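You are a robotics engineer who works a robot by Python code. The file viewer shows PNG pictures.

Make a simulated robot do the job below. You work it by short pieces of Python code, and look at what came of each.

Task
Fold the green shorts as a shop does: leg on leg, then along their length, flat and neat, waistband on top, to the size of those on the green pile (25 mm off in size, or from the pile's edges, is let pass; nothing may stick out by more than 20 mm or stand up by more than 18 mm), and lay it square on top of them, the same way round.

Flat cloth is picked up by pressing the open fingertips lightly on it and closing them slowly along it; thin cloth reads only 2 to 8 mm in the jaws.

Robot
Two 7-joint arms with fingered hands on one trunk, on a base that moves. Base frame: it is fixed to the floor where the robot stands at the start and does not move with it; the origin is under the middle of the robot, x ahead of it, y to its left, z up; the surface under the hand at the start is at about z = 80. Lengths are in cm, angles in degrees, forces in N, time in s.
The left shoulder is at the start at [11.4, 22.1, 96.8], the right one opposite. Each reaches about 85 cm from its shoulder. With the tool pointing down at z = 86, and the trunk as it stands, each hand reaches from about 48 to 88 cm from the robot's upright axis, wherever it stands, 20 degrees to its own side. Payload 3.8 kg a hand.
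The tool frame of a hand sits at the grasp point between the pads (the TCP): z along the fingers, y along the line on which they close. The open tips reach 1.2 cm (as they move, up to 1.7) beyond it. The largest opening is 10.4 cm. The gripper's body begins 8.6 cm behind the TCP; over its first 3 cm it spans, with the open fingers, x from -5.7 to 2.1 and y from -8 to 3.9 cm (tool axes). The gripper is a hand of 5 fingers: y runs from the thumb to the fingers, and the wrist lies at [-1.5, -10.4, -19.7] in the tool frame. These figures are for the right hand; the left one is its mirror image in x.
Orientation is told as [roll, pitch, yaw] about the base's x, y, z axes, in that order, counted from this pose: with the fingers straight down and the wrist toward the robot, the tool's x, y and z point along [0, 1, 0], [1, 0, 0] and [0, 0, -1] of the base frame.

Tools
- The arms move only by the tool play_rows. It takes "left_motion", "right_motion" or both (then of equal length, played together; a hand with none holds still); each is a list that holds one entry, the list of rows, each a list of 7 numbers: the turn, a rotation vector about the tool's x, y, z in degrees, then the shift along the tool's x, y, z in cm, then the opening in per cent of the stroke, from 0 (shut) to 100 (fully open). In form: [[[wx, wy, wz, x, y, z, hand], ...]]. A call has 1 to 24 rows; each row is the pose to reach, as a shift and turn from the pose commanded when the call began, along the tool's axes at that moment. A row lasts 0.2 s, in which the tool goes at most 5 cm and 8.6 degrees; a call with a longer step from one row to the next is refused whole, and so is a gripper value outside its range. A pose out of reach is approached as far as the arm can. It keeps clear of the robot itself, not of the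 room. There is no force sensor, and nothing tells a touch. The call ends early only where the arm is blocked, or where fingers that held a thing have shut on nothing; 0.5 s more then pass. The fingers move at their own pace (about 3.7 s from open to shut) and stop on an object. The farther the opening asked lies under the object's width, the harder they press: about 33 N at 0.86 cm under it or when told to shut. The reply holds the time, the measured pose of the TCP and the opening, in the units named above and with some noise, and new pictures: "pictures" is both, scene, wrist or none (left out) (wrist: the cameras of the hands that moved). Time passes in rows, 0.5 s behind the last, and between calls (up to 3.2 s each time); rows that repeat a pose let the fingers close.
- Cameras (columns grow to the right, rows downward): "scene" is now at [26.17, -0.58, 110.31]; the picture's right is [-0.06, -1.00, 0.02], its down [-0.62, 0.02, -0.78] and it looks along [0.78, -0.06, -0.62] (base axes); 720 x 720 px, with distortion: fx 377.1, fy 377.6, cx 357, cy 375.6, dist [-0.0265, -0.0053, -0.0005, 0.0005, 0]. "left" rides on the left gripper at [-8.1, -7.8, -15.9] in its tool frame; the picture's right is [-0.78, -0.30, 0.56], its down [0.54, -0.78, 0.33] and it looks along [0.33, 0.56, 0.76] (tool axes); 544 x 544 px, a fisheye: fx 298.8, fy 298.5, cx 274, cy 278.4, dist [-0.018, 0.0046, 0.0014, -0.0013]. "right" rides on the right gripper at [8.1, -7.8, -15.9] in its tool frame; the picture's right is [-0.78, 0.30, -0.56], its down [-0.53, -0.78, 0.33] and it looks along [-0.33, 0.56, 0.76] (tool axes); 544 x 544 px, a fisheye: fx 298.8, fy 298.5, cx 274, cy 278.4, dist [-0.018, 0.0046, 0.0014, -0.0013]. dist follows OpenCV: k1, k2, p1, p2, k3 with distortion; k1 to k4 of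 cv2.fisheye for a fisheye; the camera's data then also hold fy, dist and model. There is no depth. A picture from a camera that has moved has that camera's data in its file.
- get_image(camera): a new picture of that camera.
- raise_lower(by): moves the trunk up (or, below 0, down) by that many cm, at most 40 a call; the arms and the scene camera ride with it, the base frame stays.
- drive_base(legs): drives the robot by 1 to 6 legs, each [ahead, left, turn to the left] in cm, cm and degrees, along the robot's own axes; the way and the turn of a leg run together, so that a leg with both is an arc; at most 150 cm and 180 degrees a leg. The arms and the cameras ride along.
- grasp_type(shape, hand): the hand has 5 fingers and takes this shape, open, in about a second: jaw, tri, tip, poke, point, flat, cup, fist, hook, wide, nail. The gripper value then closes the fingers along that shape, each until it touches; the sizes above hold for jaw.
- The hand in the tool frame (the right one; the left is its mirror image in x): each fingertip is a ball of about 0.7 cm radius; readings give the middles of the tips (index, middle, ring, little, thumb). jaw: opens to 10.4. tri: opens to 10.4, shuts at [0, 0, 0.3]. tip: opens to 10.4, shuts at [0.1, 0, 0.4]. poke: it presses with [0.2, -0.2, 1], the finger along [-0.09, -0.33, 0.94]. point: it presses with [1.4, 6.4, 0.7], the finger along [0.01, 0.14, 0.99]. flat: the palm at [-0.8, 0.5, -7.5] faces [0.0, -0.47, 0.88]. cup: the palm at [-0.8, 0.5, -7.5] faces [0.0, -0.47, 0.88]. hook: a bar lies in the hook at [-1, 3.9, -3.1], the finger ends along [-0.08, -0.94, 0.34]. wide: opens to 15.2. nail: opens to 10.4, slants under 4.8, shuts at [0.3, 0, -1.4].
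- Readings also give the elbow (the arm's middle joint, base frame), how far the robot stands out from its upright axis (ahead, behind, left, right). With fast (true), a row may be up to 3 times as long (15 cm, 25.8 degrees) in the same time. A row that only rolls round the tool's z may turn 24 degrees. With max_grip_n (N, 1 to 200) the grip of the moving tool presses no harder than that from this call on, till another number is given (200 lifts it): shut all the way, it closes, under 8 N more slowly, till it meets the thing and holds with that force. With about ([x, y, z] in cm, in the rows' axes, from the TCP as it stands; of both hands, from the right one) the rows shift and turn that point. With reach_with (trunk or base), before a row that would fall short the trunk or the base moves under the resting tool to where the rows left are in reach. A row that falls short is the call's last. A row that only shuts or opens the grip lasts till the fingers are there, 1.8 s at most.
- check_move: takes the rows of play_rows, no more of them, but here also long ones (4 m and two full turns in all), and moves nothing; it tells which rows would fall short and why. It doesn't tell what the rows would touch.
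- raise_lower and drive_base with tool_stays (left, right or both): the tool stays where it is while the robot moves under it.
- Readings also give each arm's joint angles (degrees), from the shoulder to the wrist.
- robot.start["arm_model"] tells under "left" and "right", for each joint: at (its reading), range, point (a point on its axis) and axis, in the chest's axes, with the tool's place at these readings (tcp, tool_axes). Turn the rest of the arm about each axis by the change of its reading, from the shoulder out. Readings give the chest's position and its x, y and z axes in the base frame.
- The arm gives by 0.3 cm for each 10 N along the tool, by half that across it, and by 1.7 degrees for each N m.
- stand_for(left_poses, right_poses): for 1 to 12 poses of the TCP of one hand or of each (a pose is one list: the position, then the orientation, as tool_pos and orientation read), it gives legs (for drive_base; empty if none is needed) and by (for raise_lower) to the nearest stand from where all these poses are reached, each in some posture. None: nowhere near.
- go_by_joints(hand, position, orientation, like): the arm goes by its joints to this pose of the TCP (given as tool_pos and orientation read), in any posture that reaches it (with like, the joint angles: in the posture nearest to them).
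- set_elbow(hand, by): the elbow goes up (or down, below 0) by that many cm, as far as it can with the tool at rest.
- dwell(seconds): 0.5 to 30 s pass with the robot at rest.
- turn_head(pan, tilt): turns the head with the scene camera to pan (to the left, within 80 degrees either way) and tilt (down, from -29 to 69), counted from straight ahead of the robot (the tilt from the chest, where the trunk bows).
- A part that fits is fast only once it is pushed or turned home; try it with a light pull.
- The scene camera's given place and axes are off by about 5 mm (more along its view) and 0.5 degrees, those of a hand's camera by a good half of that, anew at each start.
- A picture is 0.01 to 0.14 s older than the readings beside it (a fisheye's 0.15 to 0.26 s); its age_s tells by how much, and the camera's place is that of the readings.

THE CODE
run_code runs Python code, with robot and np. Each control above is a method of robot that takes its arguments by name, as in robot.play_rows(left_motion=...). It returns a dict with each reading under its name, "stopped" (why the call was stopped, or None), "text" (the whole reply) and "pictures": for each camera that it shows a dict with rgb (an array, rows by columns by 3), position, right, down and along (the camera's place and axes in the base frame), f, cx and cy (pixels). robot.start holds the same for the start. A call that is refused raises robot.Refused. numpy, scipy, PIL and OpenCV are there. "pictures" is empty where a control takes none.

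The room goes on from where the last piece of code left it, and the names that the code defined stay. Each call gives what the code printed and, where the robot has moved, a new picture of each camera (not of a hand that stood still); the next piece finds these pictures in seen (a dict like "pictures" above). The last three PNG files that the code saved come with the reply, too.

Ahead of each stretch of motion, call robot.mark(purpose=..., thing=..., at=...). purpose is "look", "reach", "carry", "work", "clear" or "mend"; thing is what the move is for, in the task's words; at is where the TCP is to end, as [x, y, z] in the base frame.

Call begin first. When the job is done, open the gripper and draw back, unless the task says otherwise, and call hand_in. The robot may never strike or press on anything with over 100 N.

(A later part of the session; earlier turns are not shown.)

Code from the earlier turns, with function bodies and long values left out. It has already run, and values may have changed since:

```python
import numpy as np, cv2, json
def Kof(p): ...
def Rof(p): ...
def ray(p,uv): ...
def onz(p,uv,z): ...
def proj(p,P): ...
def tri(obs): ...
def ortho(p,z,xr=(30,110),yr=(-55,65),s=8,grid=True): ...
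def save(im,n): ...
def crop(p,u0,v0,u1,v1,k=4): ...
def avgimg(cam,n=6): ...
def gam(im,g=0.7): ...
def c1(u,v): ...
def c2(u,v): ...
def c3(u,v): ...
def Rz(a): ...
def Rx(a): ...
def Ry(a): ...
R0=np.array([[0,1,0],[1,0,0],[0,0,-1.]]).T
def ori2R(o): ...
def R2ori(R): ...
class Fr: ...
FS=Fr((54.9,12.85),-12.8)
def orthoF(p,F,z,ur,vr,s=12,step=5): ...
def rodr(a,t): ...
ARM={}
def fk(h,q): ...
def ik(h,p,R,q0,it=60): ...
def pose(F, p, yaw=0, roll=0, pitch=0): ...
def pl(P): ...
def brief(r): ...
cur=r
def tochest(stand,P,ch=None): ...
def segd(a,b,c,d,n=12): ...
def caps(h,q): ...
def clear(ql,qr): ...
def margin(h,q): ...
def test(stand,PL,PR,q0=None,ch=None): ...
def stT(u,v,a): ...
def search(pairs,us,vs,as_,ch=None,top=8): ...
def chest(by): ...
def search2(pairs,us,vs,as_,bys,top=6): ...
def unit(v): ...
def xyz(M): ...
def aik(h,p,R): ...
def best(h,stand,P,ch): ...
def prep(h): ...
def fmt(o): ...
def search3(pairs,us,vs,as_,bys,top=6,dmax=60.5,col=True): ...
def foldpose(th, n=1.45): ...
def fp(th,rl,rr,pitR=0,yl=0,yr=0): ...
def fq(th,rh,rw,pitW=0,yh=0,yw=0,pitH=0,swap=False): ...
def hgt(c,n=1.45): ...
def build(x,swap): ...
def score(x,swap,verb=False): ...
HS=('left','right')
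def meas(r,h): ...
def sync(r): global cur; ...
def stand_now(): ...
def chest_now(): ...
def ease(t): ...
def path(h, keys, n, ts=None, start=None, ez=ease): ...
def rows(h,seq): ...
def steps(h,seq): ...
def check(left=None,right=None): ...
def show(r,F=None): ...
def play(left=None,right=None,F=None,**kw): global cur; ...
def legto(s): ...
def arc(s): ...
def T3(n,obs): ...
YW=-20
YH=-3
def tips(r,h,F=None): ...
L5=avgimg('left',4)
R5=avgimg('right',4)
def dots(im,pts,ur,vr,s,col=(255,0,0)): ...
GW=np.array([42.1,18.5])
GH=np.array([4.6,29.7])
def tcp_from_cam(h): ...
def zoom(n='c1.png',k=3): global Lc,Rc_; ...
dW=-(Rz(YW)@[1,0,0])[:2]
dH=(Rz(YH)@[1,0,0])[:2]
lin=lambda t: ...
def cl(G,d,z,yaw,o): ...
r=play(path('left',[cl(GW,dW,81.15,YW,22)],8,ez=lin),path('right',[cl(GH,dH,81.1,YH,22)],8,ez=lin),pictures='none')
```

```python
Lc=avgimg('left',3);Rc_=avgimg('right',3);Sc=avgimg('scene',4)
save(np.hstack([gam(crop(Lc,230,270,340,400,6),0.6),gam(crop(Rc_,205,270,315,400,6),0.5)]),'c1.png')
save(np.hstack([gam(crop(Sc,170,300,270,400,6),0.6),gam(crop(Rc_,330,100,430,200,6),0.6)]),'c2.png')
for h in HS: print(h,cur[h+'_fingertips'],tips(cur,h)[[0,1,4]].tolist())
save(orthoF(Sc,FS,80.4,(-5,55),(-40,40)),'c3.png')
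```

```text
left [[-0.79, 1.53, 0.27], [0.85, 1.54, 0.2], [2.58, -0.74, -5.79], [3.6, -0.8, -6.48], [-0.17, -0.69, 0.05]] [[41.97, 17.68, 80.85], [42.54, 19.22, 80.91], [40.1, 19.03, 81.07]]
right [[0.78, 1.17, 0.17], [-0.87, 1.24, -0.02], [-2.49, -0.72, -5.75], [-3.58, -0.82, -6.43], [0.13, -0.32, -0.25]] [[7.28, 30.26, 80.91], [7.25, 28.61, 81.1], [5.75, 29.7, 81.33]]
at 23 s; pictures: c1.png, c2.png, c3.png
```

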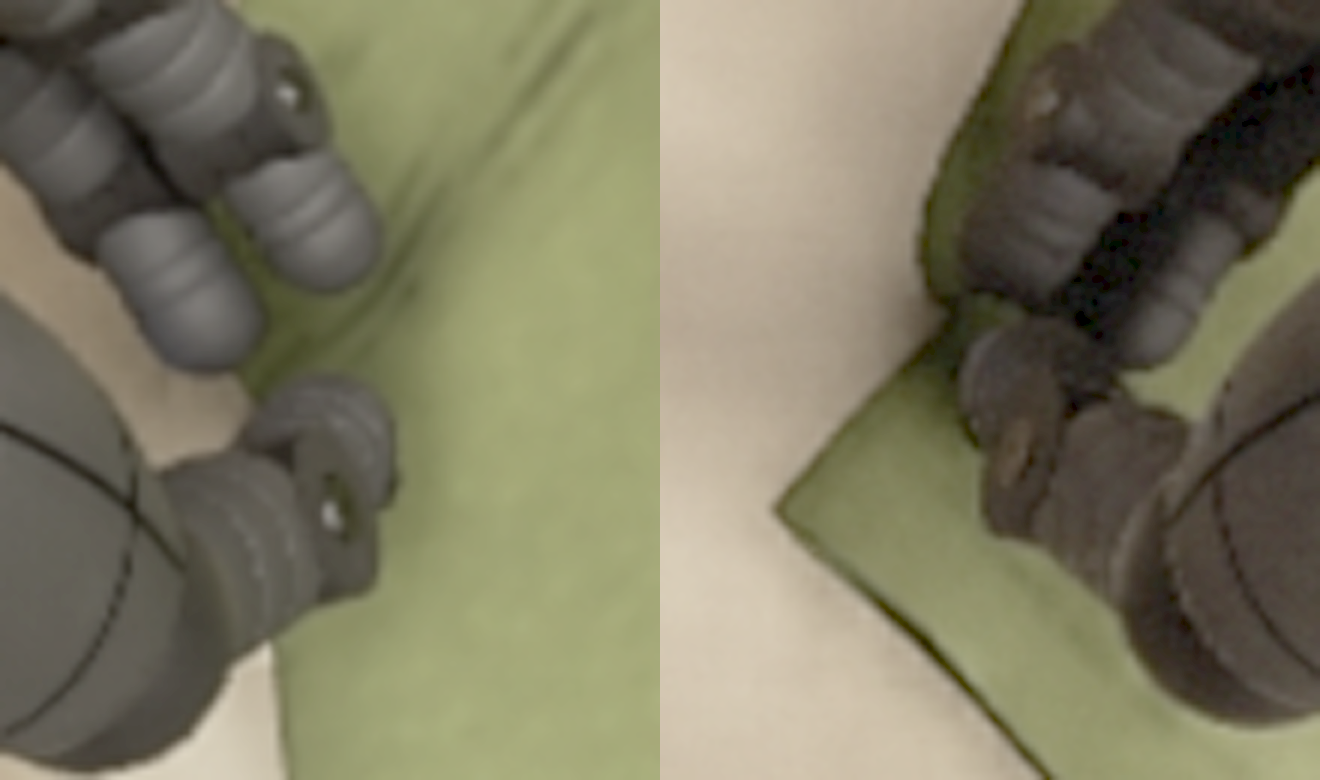

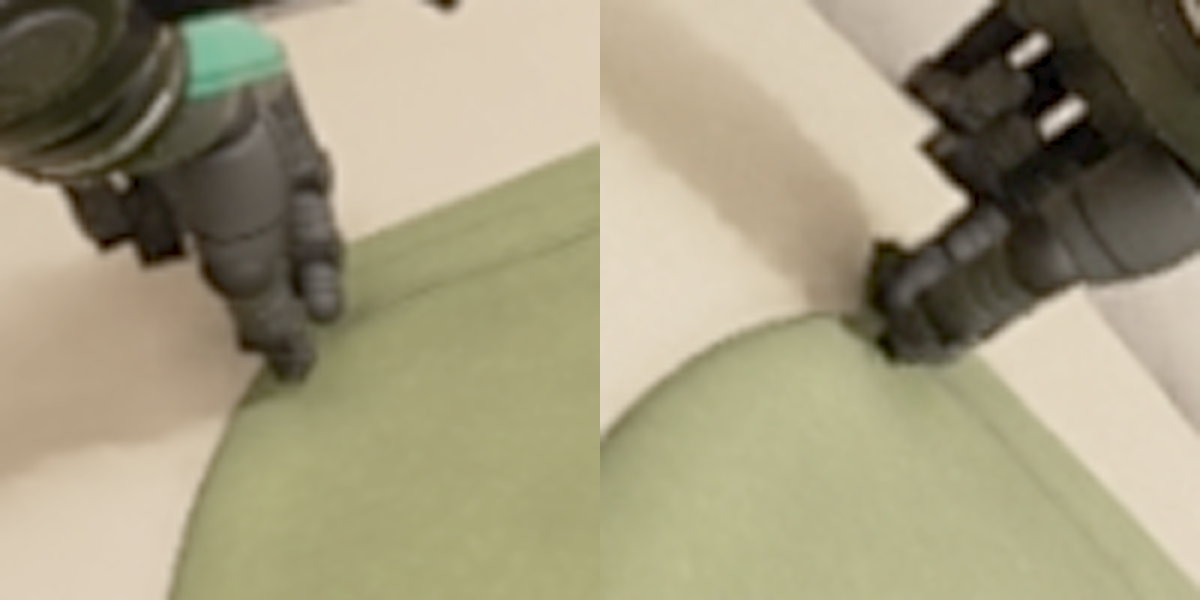

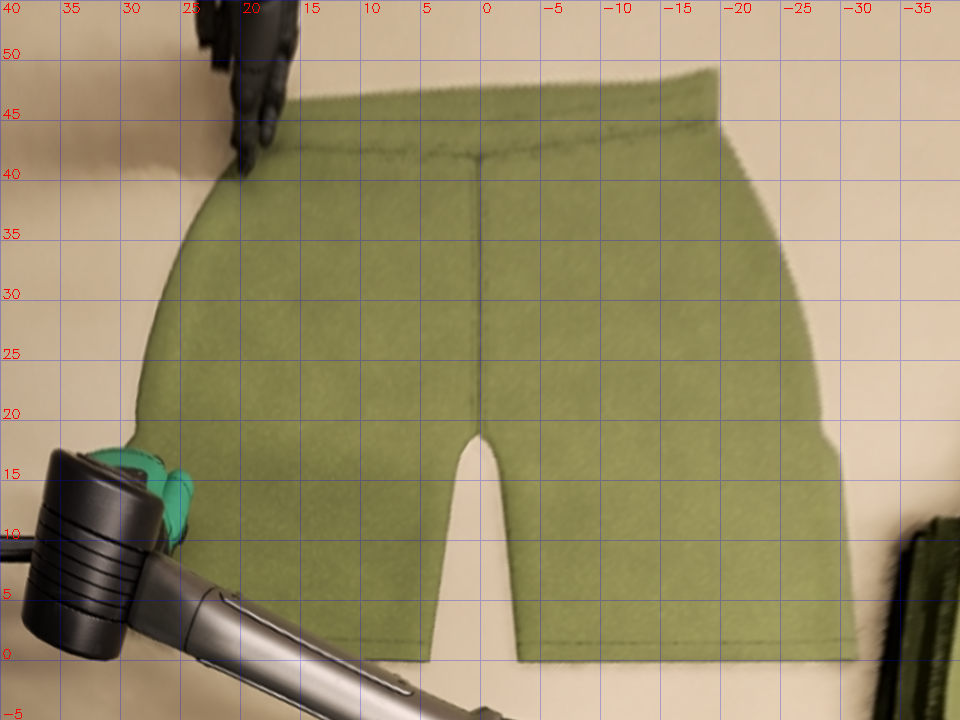

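```python
GW2=GW+dW*1.8;GH2=GH+dH*1.7
r=play(path('left',[(pose(FS,[*GW2,81.15],yaw=YW),0)],6,ez=lin)+[(*pose(FS,[*GW2,81.15],yaw=YW),0)]*2,path('right',[(pose(FS,[*GH2,81.1],yaw=YH),0)],6,ez=lin)+[(*pose(FS,[*GH2,81.1],yaw=YH),0)]*2,pictures='none')
for h in HS: print(h,r[h+'_fingertips'])
zoom('c1.png')
robot.mark(purpose="work",thing="green shorts: fold leg on leg",at=list(FS.w([6,-29.5,84]).round(1)))
r=play(path('left',[(pose(FS,[GW2[0],GW2[1]-0.5,84],yaw=YW+2),0)],5),path('right',[(pose(FS,[GH2[0],GH2[1]-0.7,85],yaw=YH),0)],5),pictures='none')
for h in HS: print(h,r[h+'_fingertips'])
zoom('c2.png')
```

```text
t 25.6 stopped None base [29.96, 54.02, -56.2] chest [31.21, 52.04, 111.87]
left F [40.38 19.08 81.29] err [-0.03 -0.04  0.14] rot err [-0.2  0.2  0. ] w 0.0 q [104.1, 58.2, -112.3, 80.9, 61.0, -48.7, 62.8]
right F [ 6.31 29.65 81.19] err [0.01 0.04 0.09] rot err [-0.  -0.1 -0.2] w 0.15 q [78.1, -5.8, -93.6, 102.2, -146.6, 79.7, -110.1]
["left joints allow a turn about the tool's z of: [80.0, -90.0]", "right joints allow a turn about the tool's z of: [50.0, -50.0]"]
left [[-1.02, 0.76, 0.45], [0.79, 0.12, 0.38], [2.54, -0.76, -5.55], [3.66, -0.89, -6.11], [0.03, 0.2, 0.16]]
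right [[0.89, 0.92, 0.43], [-0.99, 0.43, 0.12], [-2.53, -0.35, -6.57], [-3.7, -0.44, -7.06], [0.33, -0.18, 0.12]]
t 26.5 stopped stopped in row 3 (left hand): the held thing left the tool; the commanded pose is now the measured one base [29.97, 54.02, -56.2] chest [31.25, 52.01, 111.86]
left F [40.4  18.78 82.78] err [-0.    0.16 -1.22] rot err [-0.2  0.2 -1. ] w 0.0 q [105.3, 58.2, -111.3, 81.5, 61.5, -51.2, 62.9]
right F [ 6.33 29.16 83.36] err [ 0.03  0.25 -1.64] rot err [-0.  -0.1 -0.2] w 0.07 q [80.0, -5.2, -91.3, 103.8, -144.1, 81.4, -110.8]
["left joints allow a turn about the tool's z of: [80.0, -90.0]", "right joints allow a turn about the tool's z of: [50.0, -50.0]", 'stopped in row 3 (left hand): the held thing left the tool; the commanded pose is now the measured one']
left [[-0.89, 0.26, 0.39], [1.04, -0.84, -0.12], [2.36, -0.68, -6.16], [3.6, -0.84, -6.71], [0.02, 0.91, 0.03]]
right [[1.1, 0.94, 0.37], [-0.94, 0.4, 0.04], [-2.53, -0.35, -6.57], [-3.7, -0.44, -7.06], [0.4, -0.24, 0.17]]
at 27 s; pictures: scene, right, left, c1.png, c2.png
```

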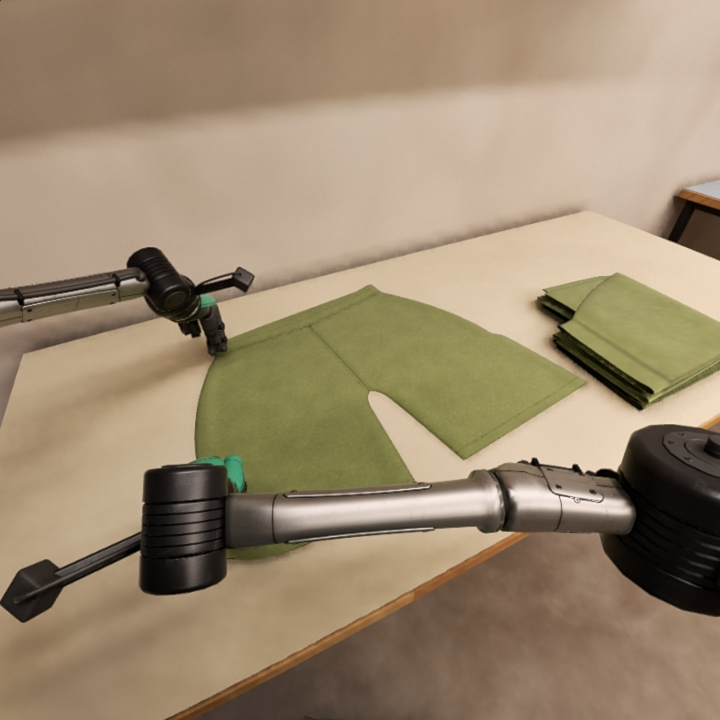

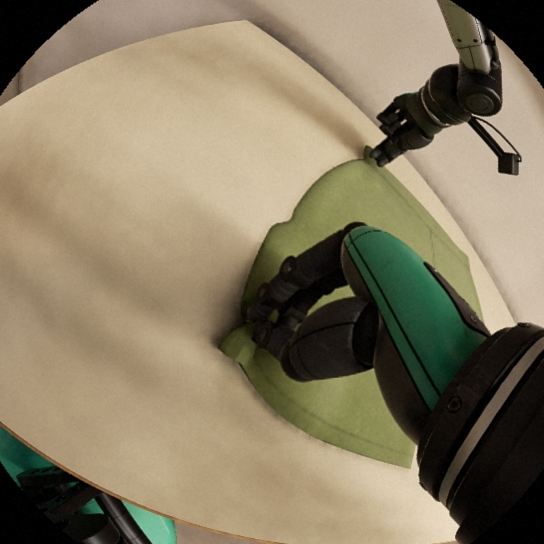

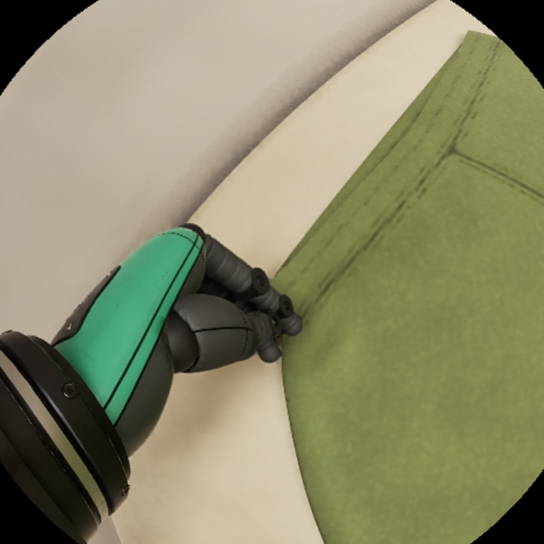

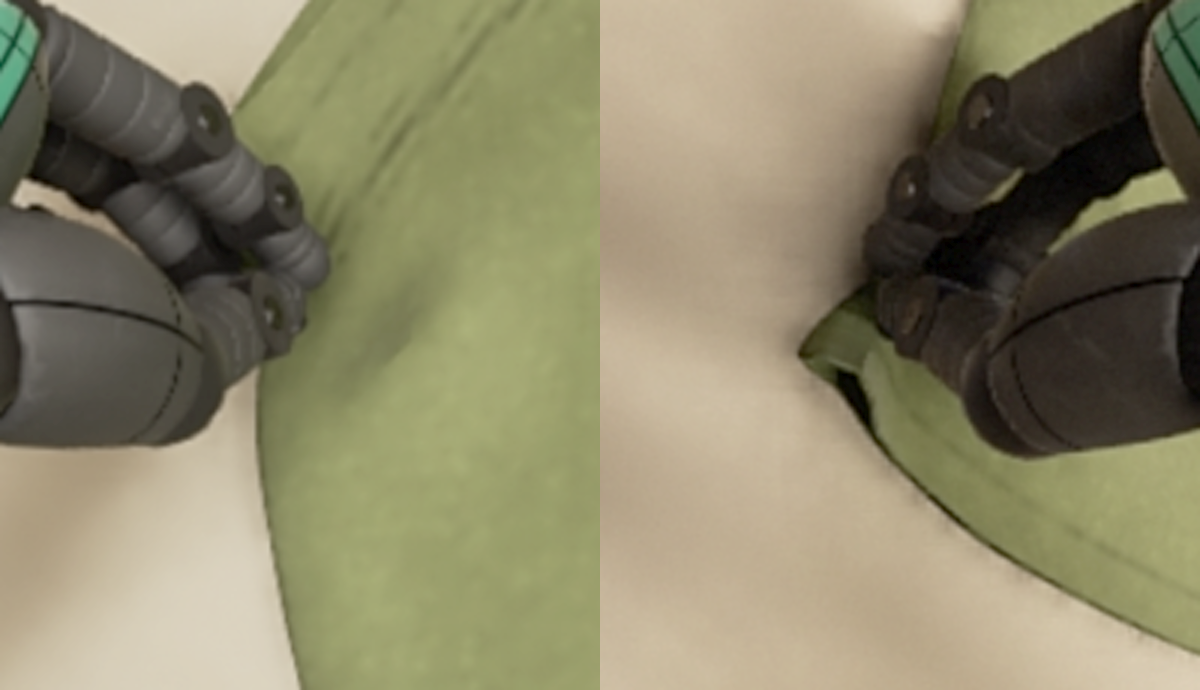

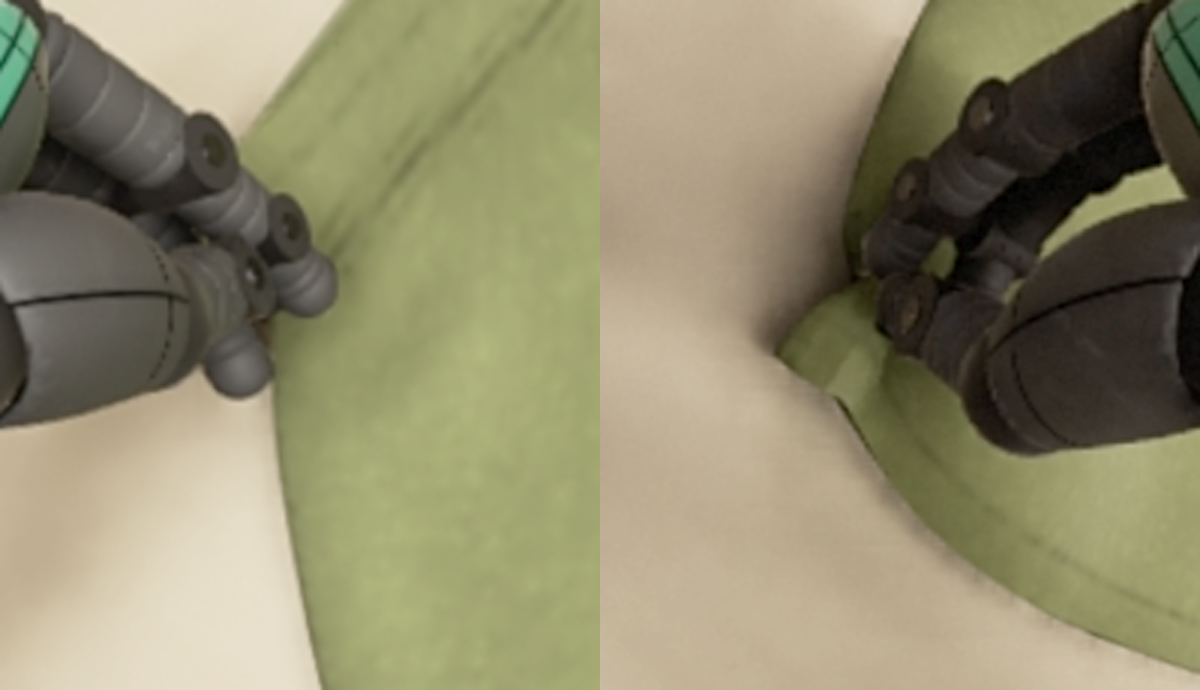

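```python
Sc=avgimg('scene',4)
a=orthoF(L5,FS,80.8,(22,52),(0,32),s=20);b=orthoF(Lc,FS,80.8,(22,52),(0,32),s=20)
save(np.hstack([a,b]),'c1.png')
save(np.hstack([gam(crop(Sc,170,300,270,400,6),0.6),gam(crop(Rc_,330,110,430,210,6),0.6)]),'c2.png')
save(gam(crop(Rc_,190,190,370,440,5),0.6),'c3.png')
```

```text
at 27 s; pictures: c1.png, c2.png, c3.png
```

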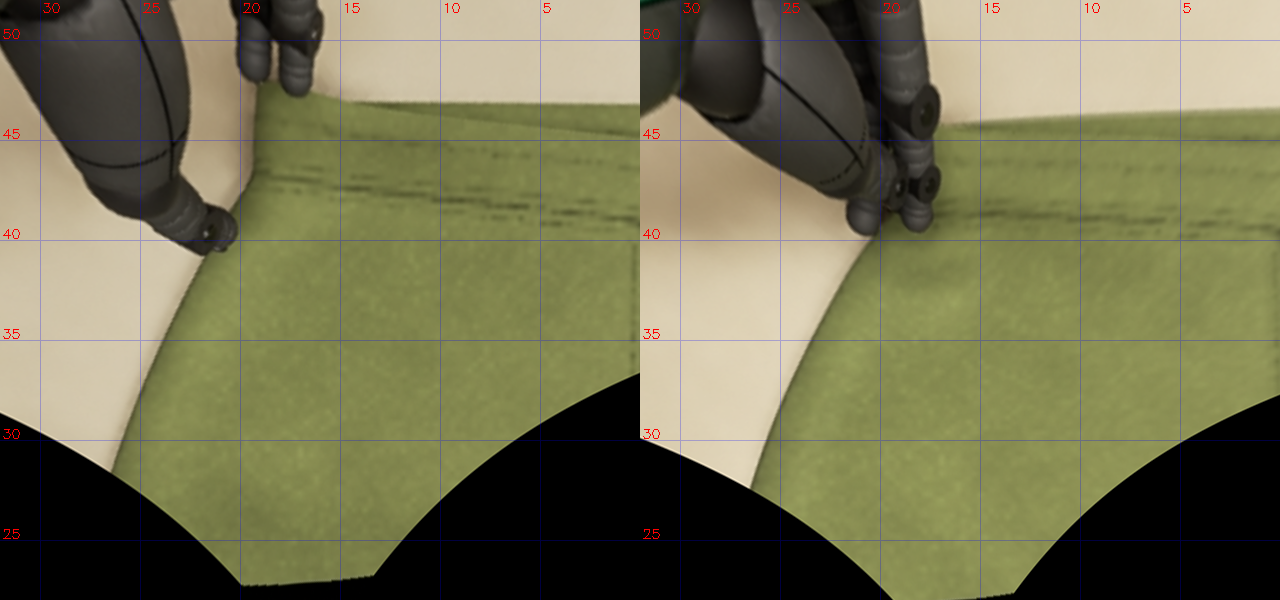

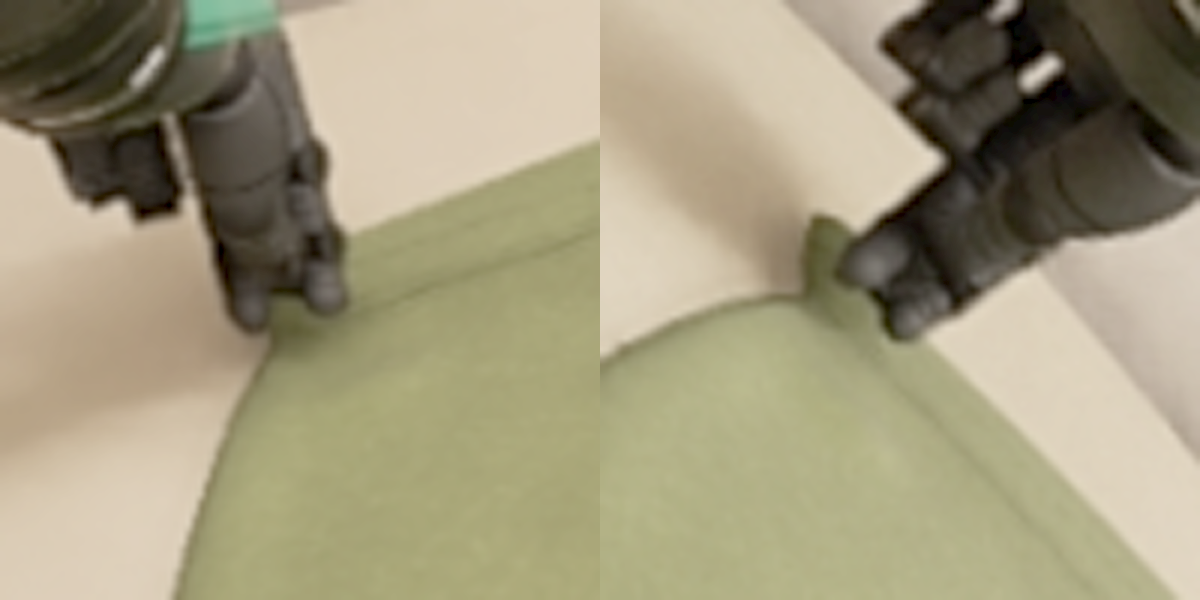

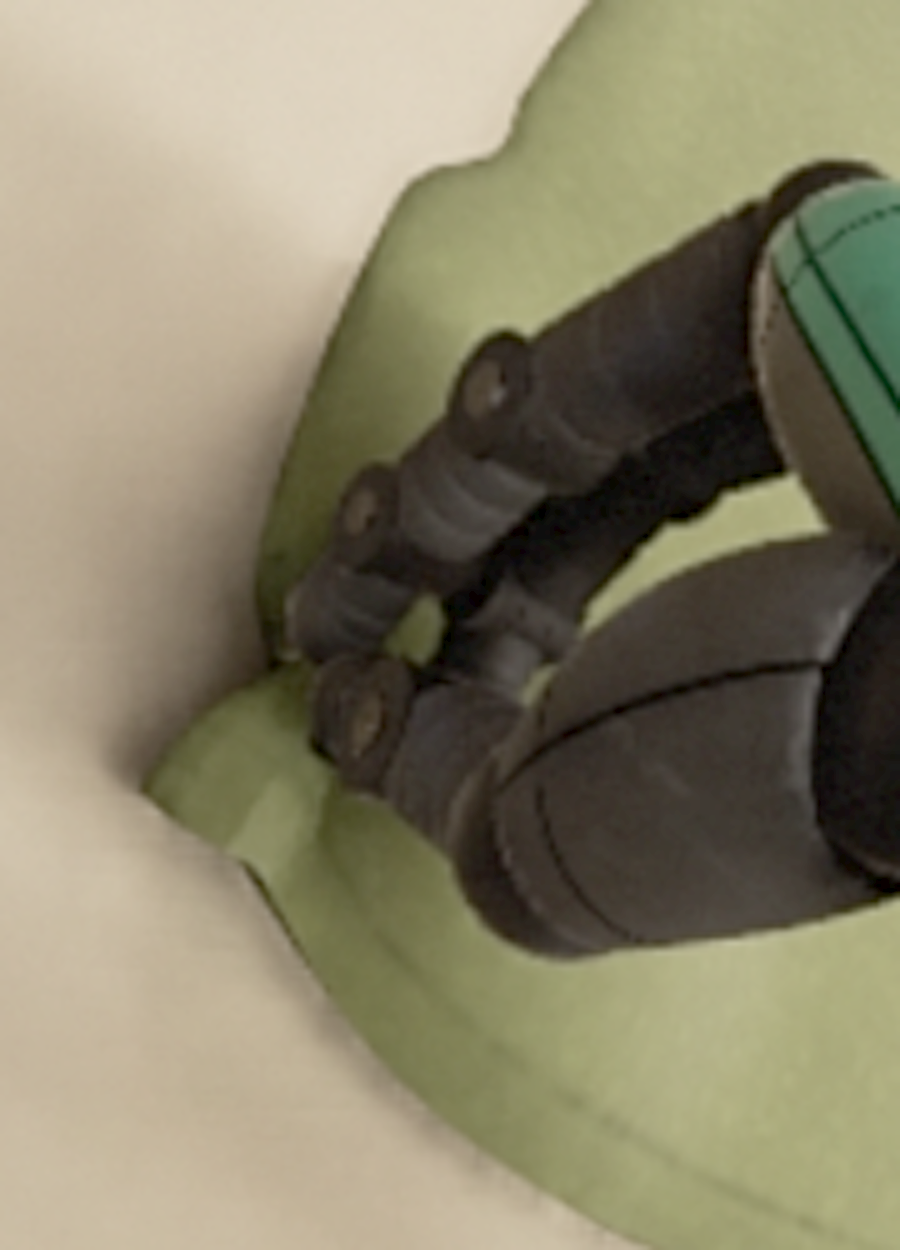

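```python
def pose2(F,p,yaw=0,roll=0,lean=0):
    # lean about the frame's v axis (-: fingers toward +u), roll about u (+: fingers toward +v)
    return F.w(p),F.R@Ry(lean)@Rx(roll)@Rz(yaw)@R0
sN=stand_now();chN=chest_now()
for yw in (-90,-75):
    for ln in (0,-10):
        P=pose2(FS,[43,17,81.2],yaw=yw,lean=ln);p,R=tochest(sN,P,chN);print('start',yw,ln,fmt(best('left',sN,P,chN)),np.linalg.norm(p+R@ARM['left']['ref']['wt']-ARM['left']['pt'][1]).round(1))
for yw,rl,ln in((-90,15,0),(-80,15,-12),(-80,20,-20),(-70,20,-12)):
    print('end',yw,rl,ln)
    B=[(pose2(FS,[43,-9,90],yaw=yw,roll=rl/2,lean=ln),pose(FS,[6,-16,100],roll=10,yaw=5)),(pose2(FS,[43,-15,83],yaw=yw,roll=rl,lean=ln),pose(FS,[6,-29.5,83],roll=20))]
    search3(B,[-21,-23,-25],range(-20,25,3),range(-65,-9,5),[12],4)
```

```text
start -90 0  18/4 62.1
start -90 -10  47/4 58.8
start -75 0  43/4 59.5
start -75 -10  59/4 56.4
end -90 15 0
(16.6, 12, -21, 19, -55, 58.9, [' 45/6 19/7 17 10', ' 47/4 17/7 30 16'])
(16.6, 12, -21, 16, -60, 57.1, [' 41/6 20/7 12 7', ' 49/6 16/2 28 13'])
(16.3, 12, -21, 16, -55, 58.1, [' 44/3 24/7 14 8', ' 49/3 16/3 29 14'])
(15.4, 12, -21, 19, -60, 57.8, [' 45/6 15/7 15 9', ' 49/6 19/2 30 14'])
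74 found
end -80 15 -12
(20.8, 12, -21, 13, -35, 57.1, [' 58/6 30/4 19 8', ' 56/4 20/7 25 23'])
(19.6, 12, -23, 10, -35, 58.1, [' 57/6 35/4 17 8', ' 51/4 27/7 25 22'])
(19.1, 12, -23, 10, -40, 56.5, [' 58/6 35/2 15 7', ' 58/4 21/7 25 22'])
(18.1, 12, -25, 19, -50, 58.2, [' 58/6 18/7 20 12', ' 50/4 18/7 25 16'])
212 found
end -80 20 -20
(20.8, 12, -21, 13, -35, 55.4, [' 61/6 30/4 18 8', ' 57/6 20/7 23 23'])
(20.5, 12, -21, 13, -30, 57.1, [' 60/6 25/4 18 8', ' 55/4 25/7 23 23'])
(20.4, 12, -23, 10, -30, 57.9, [' 60/6 30/4 18 8', ' 52/4 32/7 23 22'])
(20.4, 12, -23, 10, -35, 56.2, [' 62/3 35/4 17 8', ' 59/6 27/7 23 22'])
284 found
end -70 20 -12
(20.8, 12, -21, 13, -35, 56.4, [' 58/6 30/4 19 8', ' 56/6 20/7 23 23'])
(20.4, 12, -23, 10, -35, 57.3, [' 58/6 35/4 17 8', ' 55/4 27/7 23 22'])
(19.1, 12, -21, 13, -30, 58.2, [' 59/6 25/4 19 8', ' 50/4 25/7 23 23'])
(19.1, 12, -23, 10, -40, 55.6, [' 59/6 35/2 15 7', ' 57/6 21/7 23 22'])
245 found
at 27 s; pictures: none, as the robot has not moved
```

```python
robot.mark(purpose="mend",thing="green shorts: grip the left waist corner anew",at=list(FS.w([43.2,17.6,81.3]).round(1)))
YW=-83;LW=-7
sl=path('left',[(pose2(FS,[41.5,18.5,85.5],yaw=-45,lean=-3),35),(pose2(FS,[43.2,17.6,84.5],yaw=YW,lean=LW),57)],13,ts=[0.4,1])
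check(sl)
r=play(sl)
print(r['left_fingertips'],tips(r,'left')[[0,1,4]].tolist())
Lc=avgimg('left',3);Rc_=avgimg('right',3);Sc=avgimg('scene',4)
a=dots(orthoF(Lc,FS,81.0,(30,54),(6,30),s=25),tips(cur,'left')[[0,1,4]],(30,54),(6,30),25)
save(np.hstack([a,gam(crop(Sc,170,300,270,400,6),0.6)]),'c1.png')
```

```text
steps {'left': (np.float64(0.7), 6.5)}
every row is in reach
left fingertips at the last pose, as now bent (base frame): [[99.9, 20.5, 84.0], [102.0, 20.8, 84.8], [102.7, 21.0, 91.1], [103.8, 20.9, 91.7], [100.8, 19.7, 84.8]]
t 30.7 stopped None base [29.97, 54.02, -56.2] chest [31.26, 52.04, 111.9]
left F [43.13 17.56 84.51] err [-0.07 -0.04  0.01] rot err [-0.2  0.2 -0.1] w 5.77 q [94.0, 53.1, -92.4, 53.4, 115.9, -50.0, -52.2]
right F [ 6.34 29.17 83.32] err [ 0.02  0.01 -0.04] rot err [0.  0.1 0. ] w 0.07 q [79.9, -5.2, -91.4, 103.7, -144.1, 81.4, -110.8]
["left joints allow a turn about the tool's z of: [20.0, -150.0]"]
[[-0.89, 3.7, 0.4], [0.84, 3.7, 0.36], [2.53, -0.69, -5.54], [3.72, -0.8, -6.27], [0.03, -3.72, 0.3]] [[42.75, 13.78, 84.07], [44.45, 13.99, 84.32], [42.75, 21.26, 84.15]]
at 31 s; pictures: scene, left, c1.png
```

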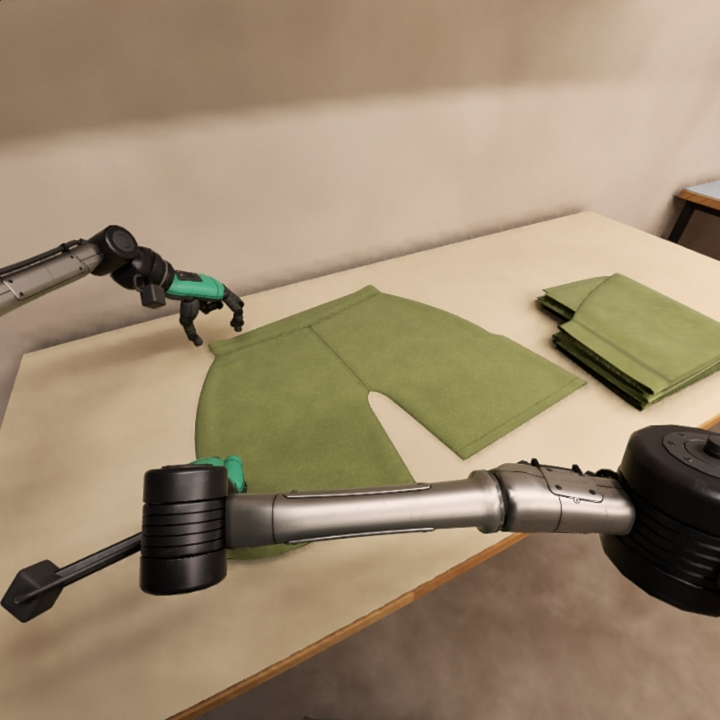

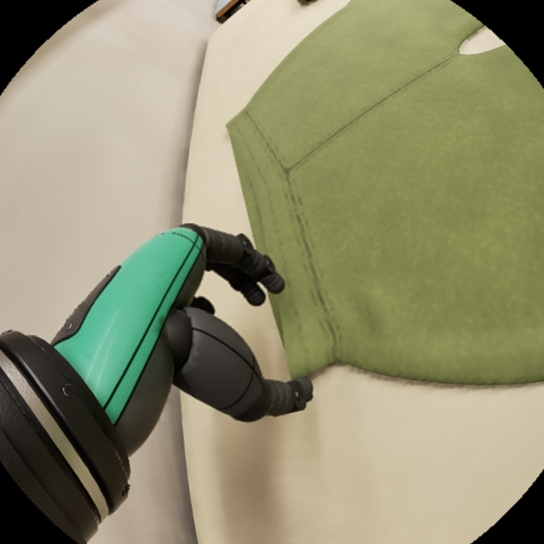

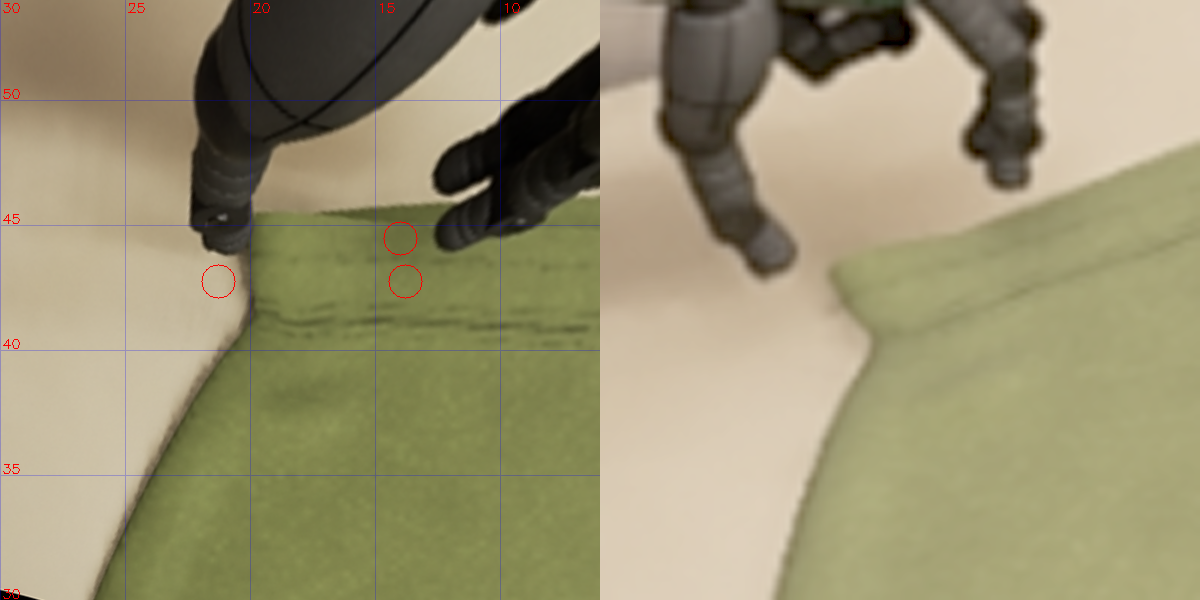

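```python
GW=np.array([43.3,18.1]);dW=(Rz(YW)@[1,0,0])[:2]
def pw(o,z=81.1): return (pose2(FS,[*(GW+dW*min(2.8,(57-o)*0.0515)),z],yaw=YW,lean=LW),o)
r=play(path('left',[pw(57)],6)+[(*pw(57)[0],57)],pictures='none');print(r['left_fingertips'])
r=play(path('left',[pw(28)],8,ez=lin),pictures='none');print(r['left_fingertips'],tips(r,'left')[[0,1,4]].tolist())
def lz(n='c1.png',box=(170,300,270,400)):
    global Lc,Sc
    Lc=avgimg('left',3);Sc=avgimg('scene',4)
    save(np.hstack([gam(crop(Lc,220,265,370,415,4),0.6),gam(crop(Sc,*box,6),0.6)]),n)
lz()
```

```text
t 32.5 stopped None base [29.97, 54.02, -56.2] chest [31.23, 52.05, 111.9]
left F [43.3  18.06 81.28] err [ 0.   -0.04  0.18] rot err [-0.1 -0.1  0.1] w 5.77 q [89.5, 52.2, -90.7, 51.3, 117.0, -47.5, -55.5]
right F [ 6.32 29.18 83.33] err [-0.    0.02 -0.03] rot err [0.  0.1 0. ] w 0.07 q [79.9, -5.2, -91.4, 103.7, -144.1, 81.3, -110.8]
["left joints allow a turn about the tool's z of: [20.0, -20.0]"]
[[-0.89, 3.7, 0.4], [0.84, 3.7, 0.36], [2.53, -0.69, -5.54], [3.72, -0.8, -6.27], [0.03, -3.72, 0.3]]
t 34.5 stopped None base [29.96, 54.02, -56.2] chest [31.2, 52.09, 111.95]
left F [43.52 16.72 81.32] err [0.04 0.1  0.22] rot err [-0.  -0.2  0.1] w 2.63 q [90.8, 48.9, -93.0, 47.5, 118.9, -47.4, -56.2]
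right F [ 6.3  29.2  83.34] err [-0.03  0.04 -0.02] rot err [0.  0.1 0. ] w 0.07 q [79.9, -5.2, -91.4, 103.7, -144.2, 81.3, -110.8]
["left joints allow a turn about the tool's z of: [10.0, -20.0]"]
[[-0.83, 1.87, 0.32], [0.99, 2.11, 0.42], [2.49, -0.63, -5.7], [3.62, -0.7, -6.56], [0.02, -2.1, 0.24]] [[42.97, 14.76, 80.93], [44.8, 14.74, 81.06], [43.31, 18.8, 81.05]]
at 35 s; pictures: scene, left, c1.png
```

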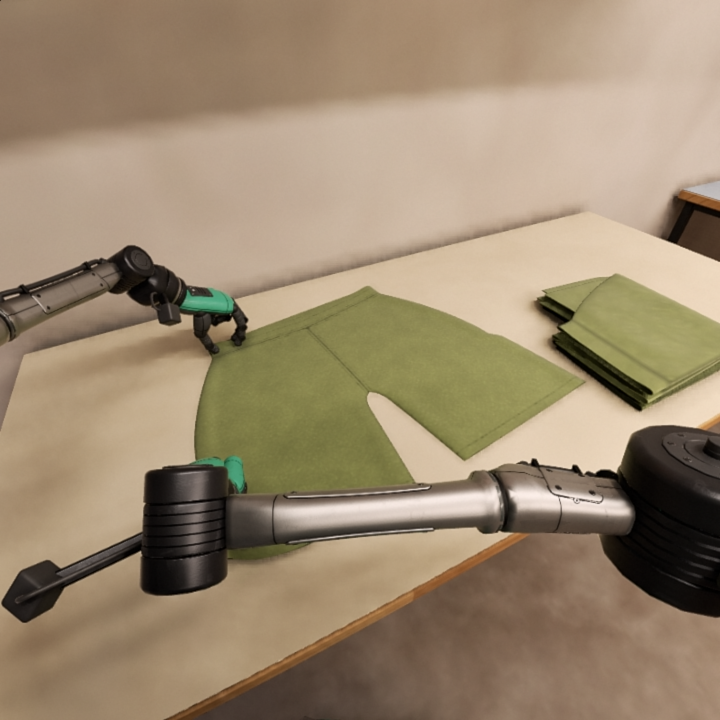

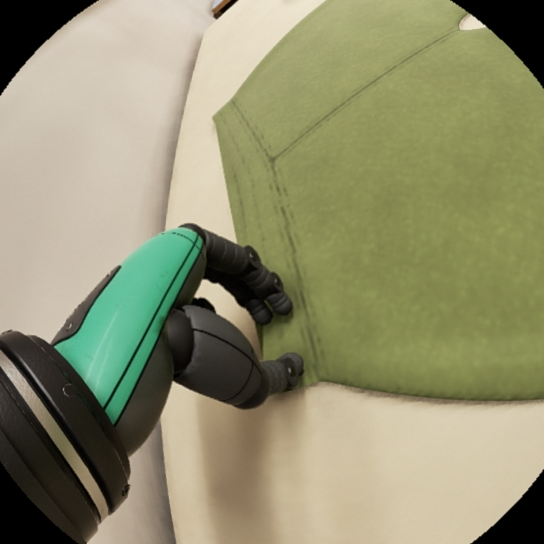

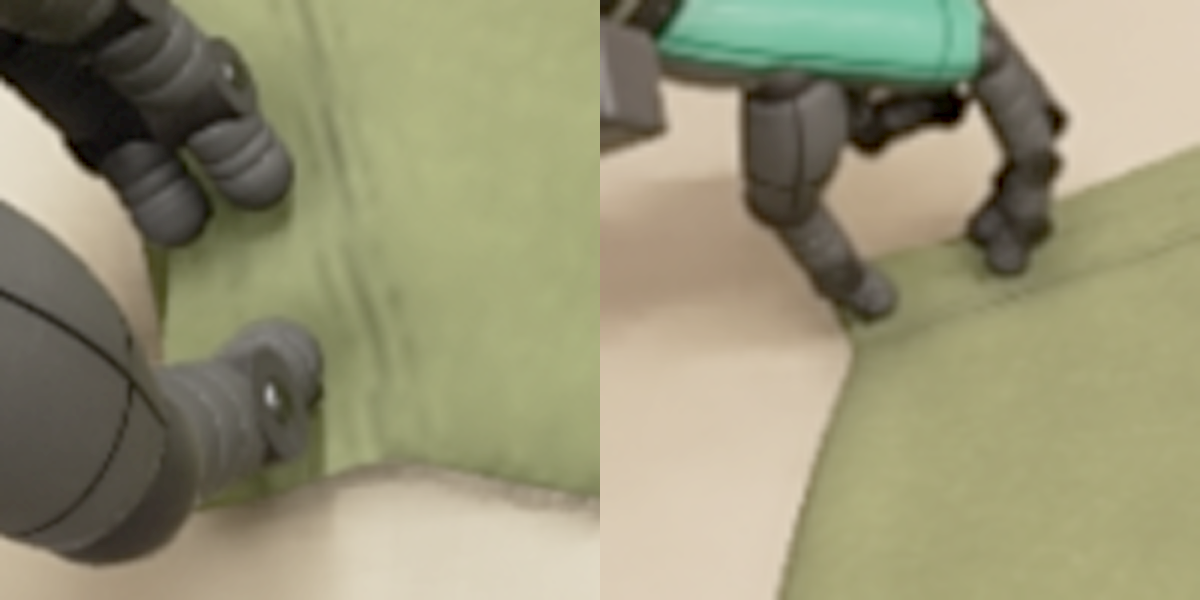

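```python
G1=GW+dW*2.2
r=play(path('left',[(pose2(FS,[*(GW+dW*1.7),80.95],yaw=YW,lean=LW),22),(pose2(FS,[*G1,80.95],yaw=YW,lean=LW),0)],10,ts=[0.25,1],ez=lin)+[(*pose2(FS,[*G1,80.95],yaw=YW,lean=LW),0)]*2,pictures='none');print(r['left_fingertips'],tips(r,'left')[[0,1,4]].tolist())
lz()
```

```text
t 37.9 stopped None base [29.97, 54.01, -56.2] chest [31.19, 52.09, 111.95]
left F [43.65 15.91 81.39] err [ 0.08 -0.01  0.44] rot err [-0.2 -0.3  0.2] w 0.11 q [90.6, 47.2, -92.6, 45.5, 118.9, -47.6, -56.4]
right F [ 6.29 29.2  83.35] err [-0.04  0.04 -0.01] rot err [0. 0. 0.] w 0.07 q [79.9, -5.2, -91.4, 103.7, -144.2, 81.3, -110.8]
["left joints allow a turn about the tool's z of: [10.0, -20.0]"]
[[-1.61, 0.85, 0.26], [0.97, -0.16, 0.03], [2.48, -0.42, -6.54], [3.66, -0.55, -7.08], [-0.4, 0.16, -0.14]] [[42.2, 14.86, 80.95], [44.59, 16.19, 81.48], [43.26, 15.7, 81.48]]
at 38 s; pictures: scene, left, c1.png
```

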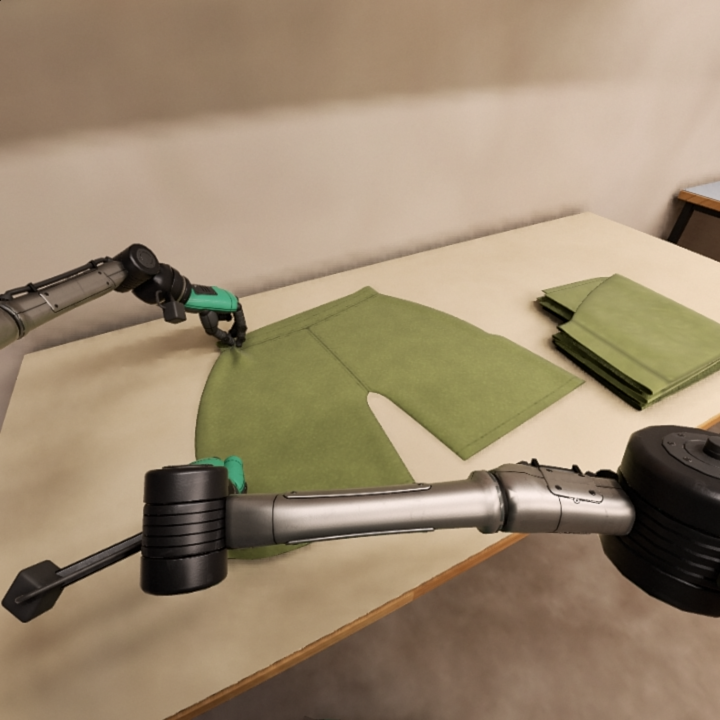

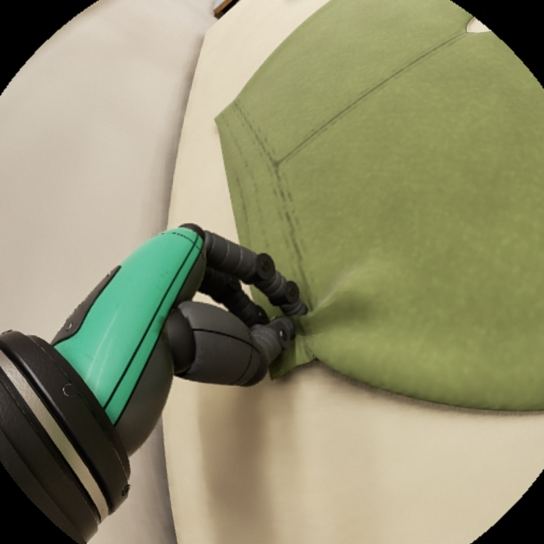

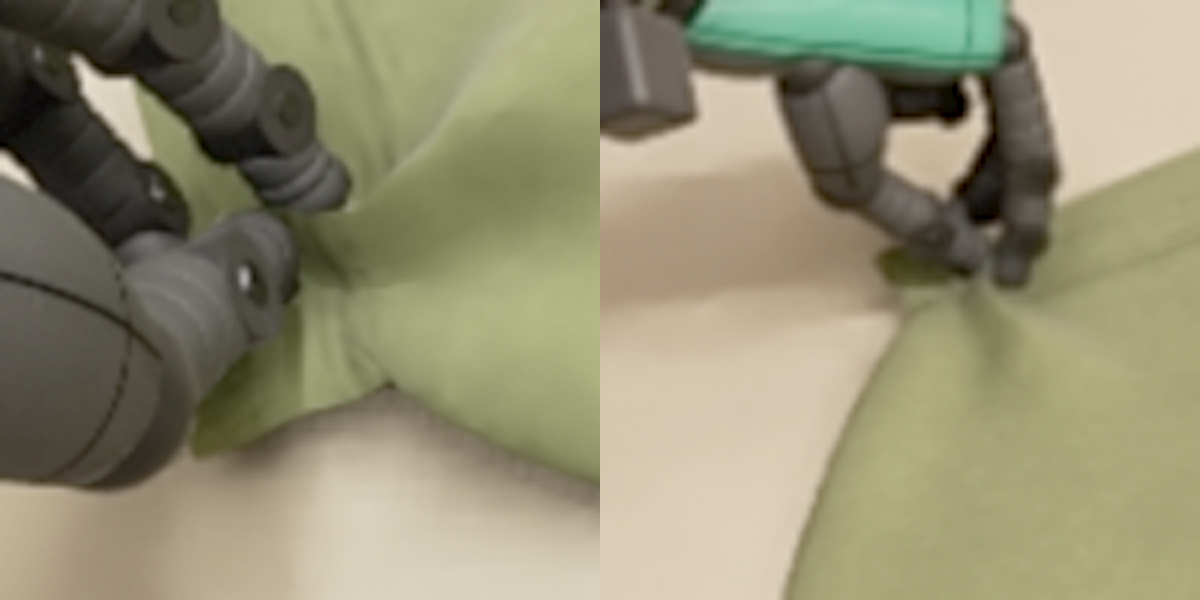

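```python
robot.mark(purpose="work",thing="green shorts: fold leg on leg",at=list(FS.w([6,-29.5,84]).round(1)))
r=play(path('left',[(pose2(FS,[43.2,15.3,85.0],yaw=YW,lean=LW),0)],7),path('right',[(pose(FS,[6.3,27.8,87.5],yaw=YH),0)],7),pictures='none')
for h in HS: print(h,r[h+'_fingertips'])
lz(box=(180,280,280,380));zoom('c2.png')
```

```text
t 40.0 stopped None base [29.96, 54.02, -56.2] chest [31.25, 52.05, 111.93]
left F [43.25 15.33 84.95] err [ 0.05  0.03 -0.05] rot err [ 0.2 -0.1  0.1] w 0.07 q [94.8, 48.9, -93.0, 49.6, 115.5, -50.2, -51.3]
right F [ 6.32 27.76 87.53] err [ 0.02 -0.04  0.03] rot err [-0.  -0.1 -0.2] w 0.07 q [86.5, -3.5, -88.4, 106.3, -137.2, 82.4, -110.8]
["left joints allow a turn about the tool's z of: [10.0, -140.0]", "right joints allow a turn about the tool's z of: [50.0, -50.0]"]
left [[-0.99, 1.08, 0.45], [0.97, -0.14, -0.09], [2.48, -0.42, -6.54], [3.66, -0.55, -7.08], [-0.3, 0.23, -0.06]]
right [[1.1, 0.94, 0.37], [-0.94, 0.4, 0.04], [-2.53, -0.35, -6.57], [-3.7, -0.44, -7.06], [0.4, -0.24, 0.17]]
at 40 s; pictures: scene, right, left, c1.png, c2.png
```

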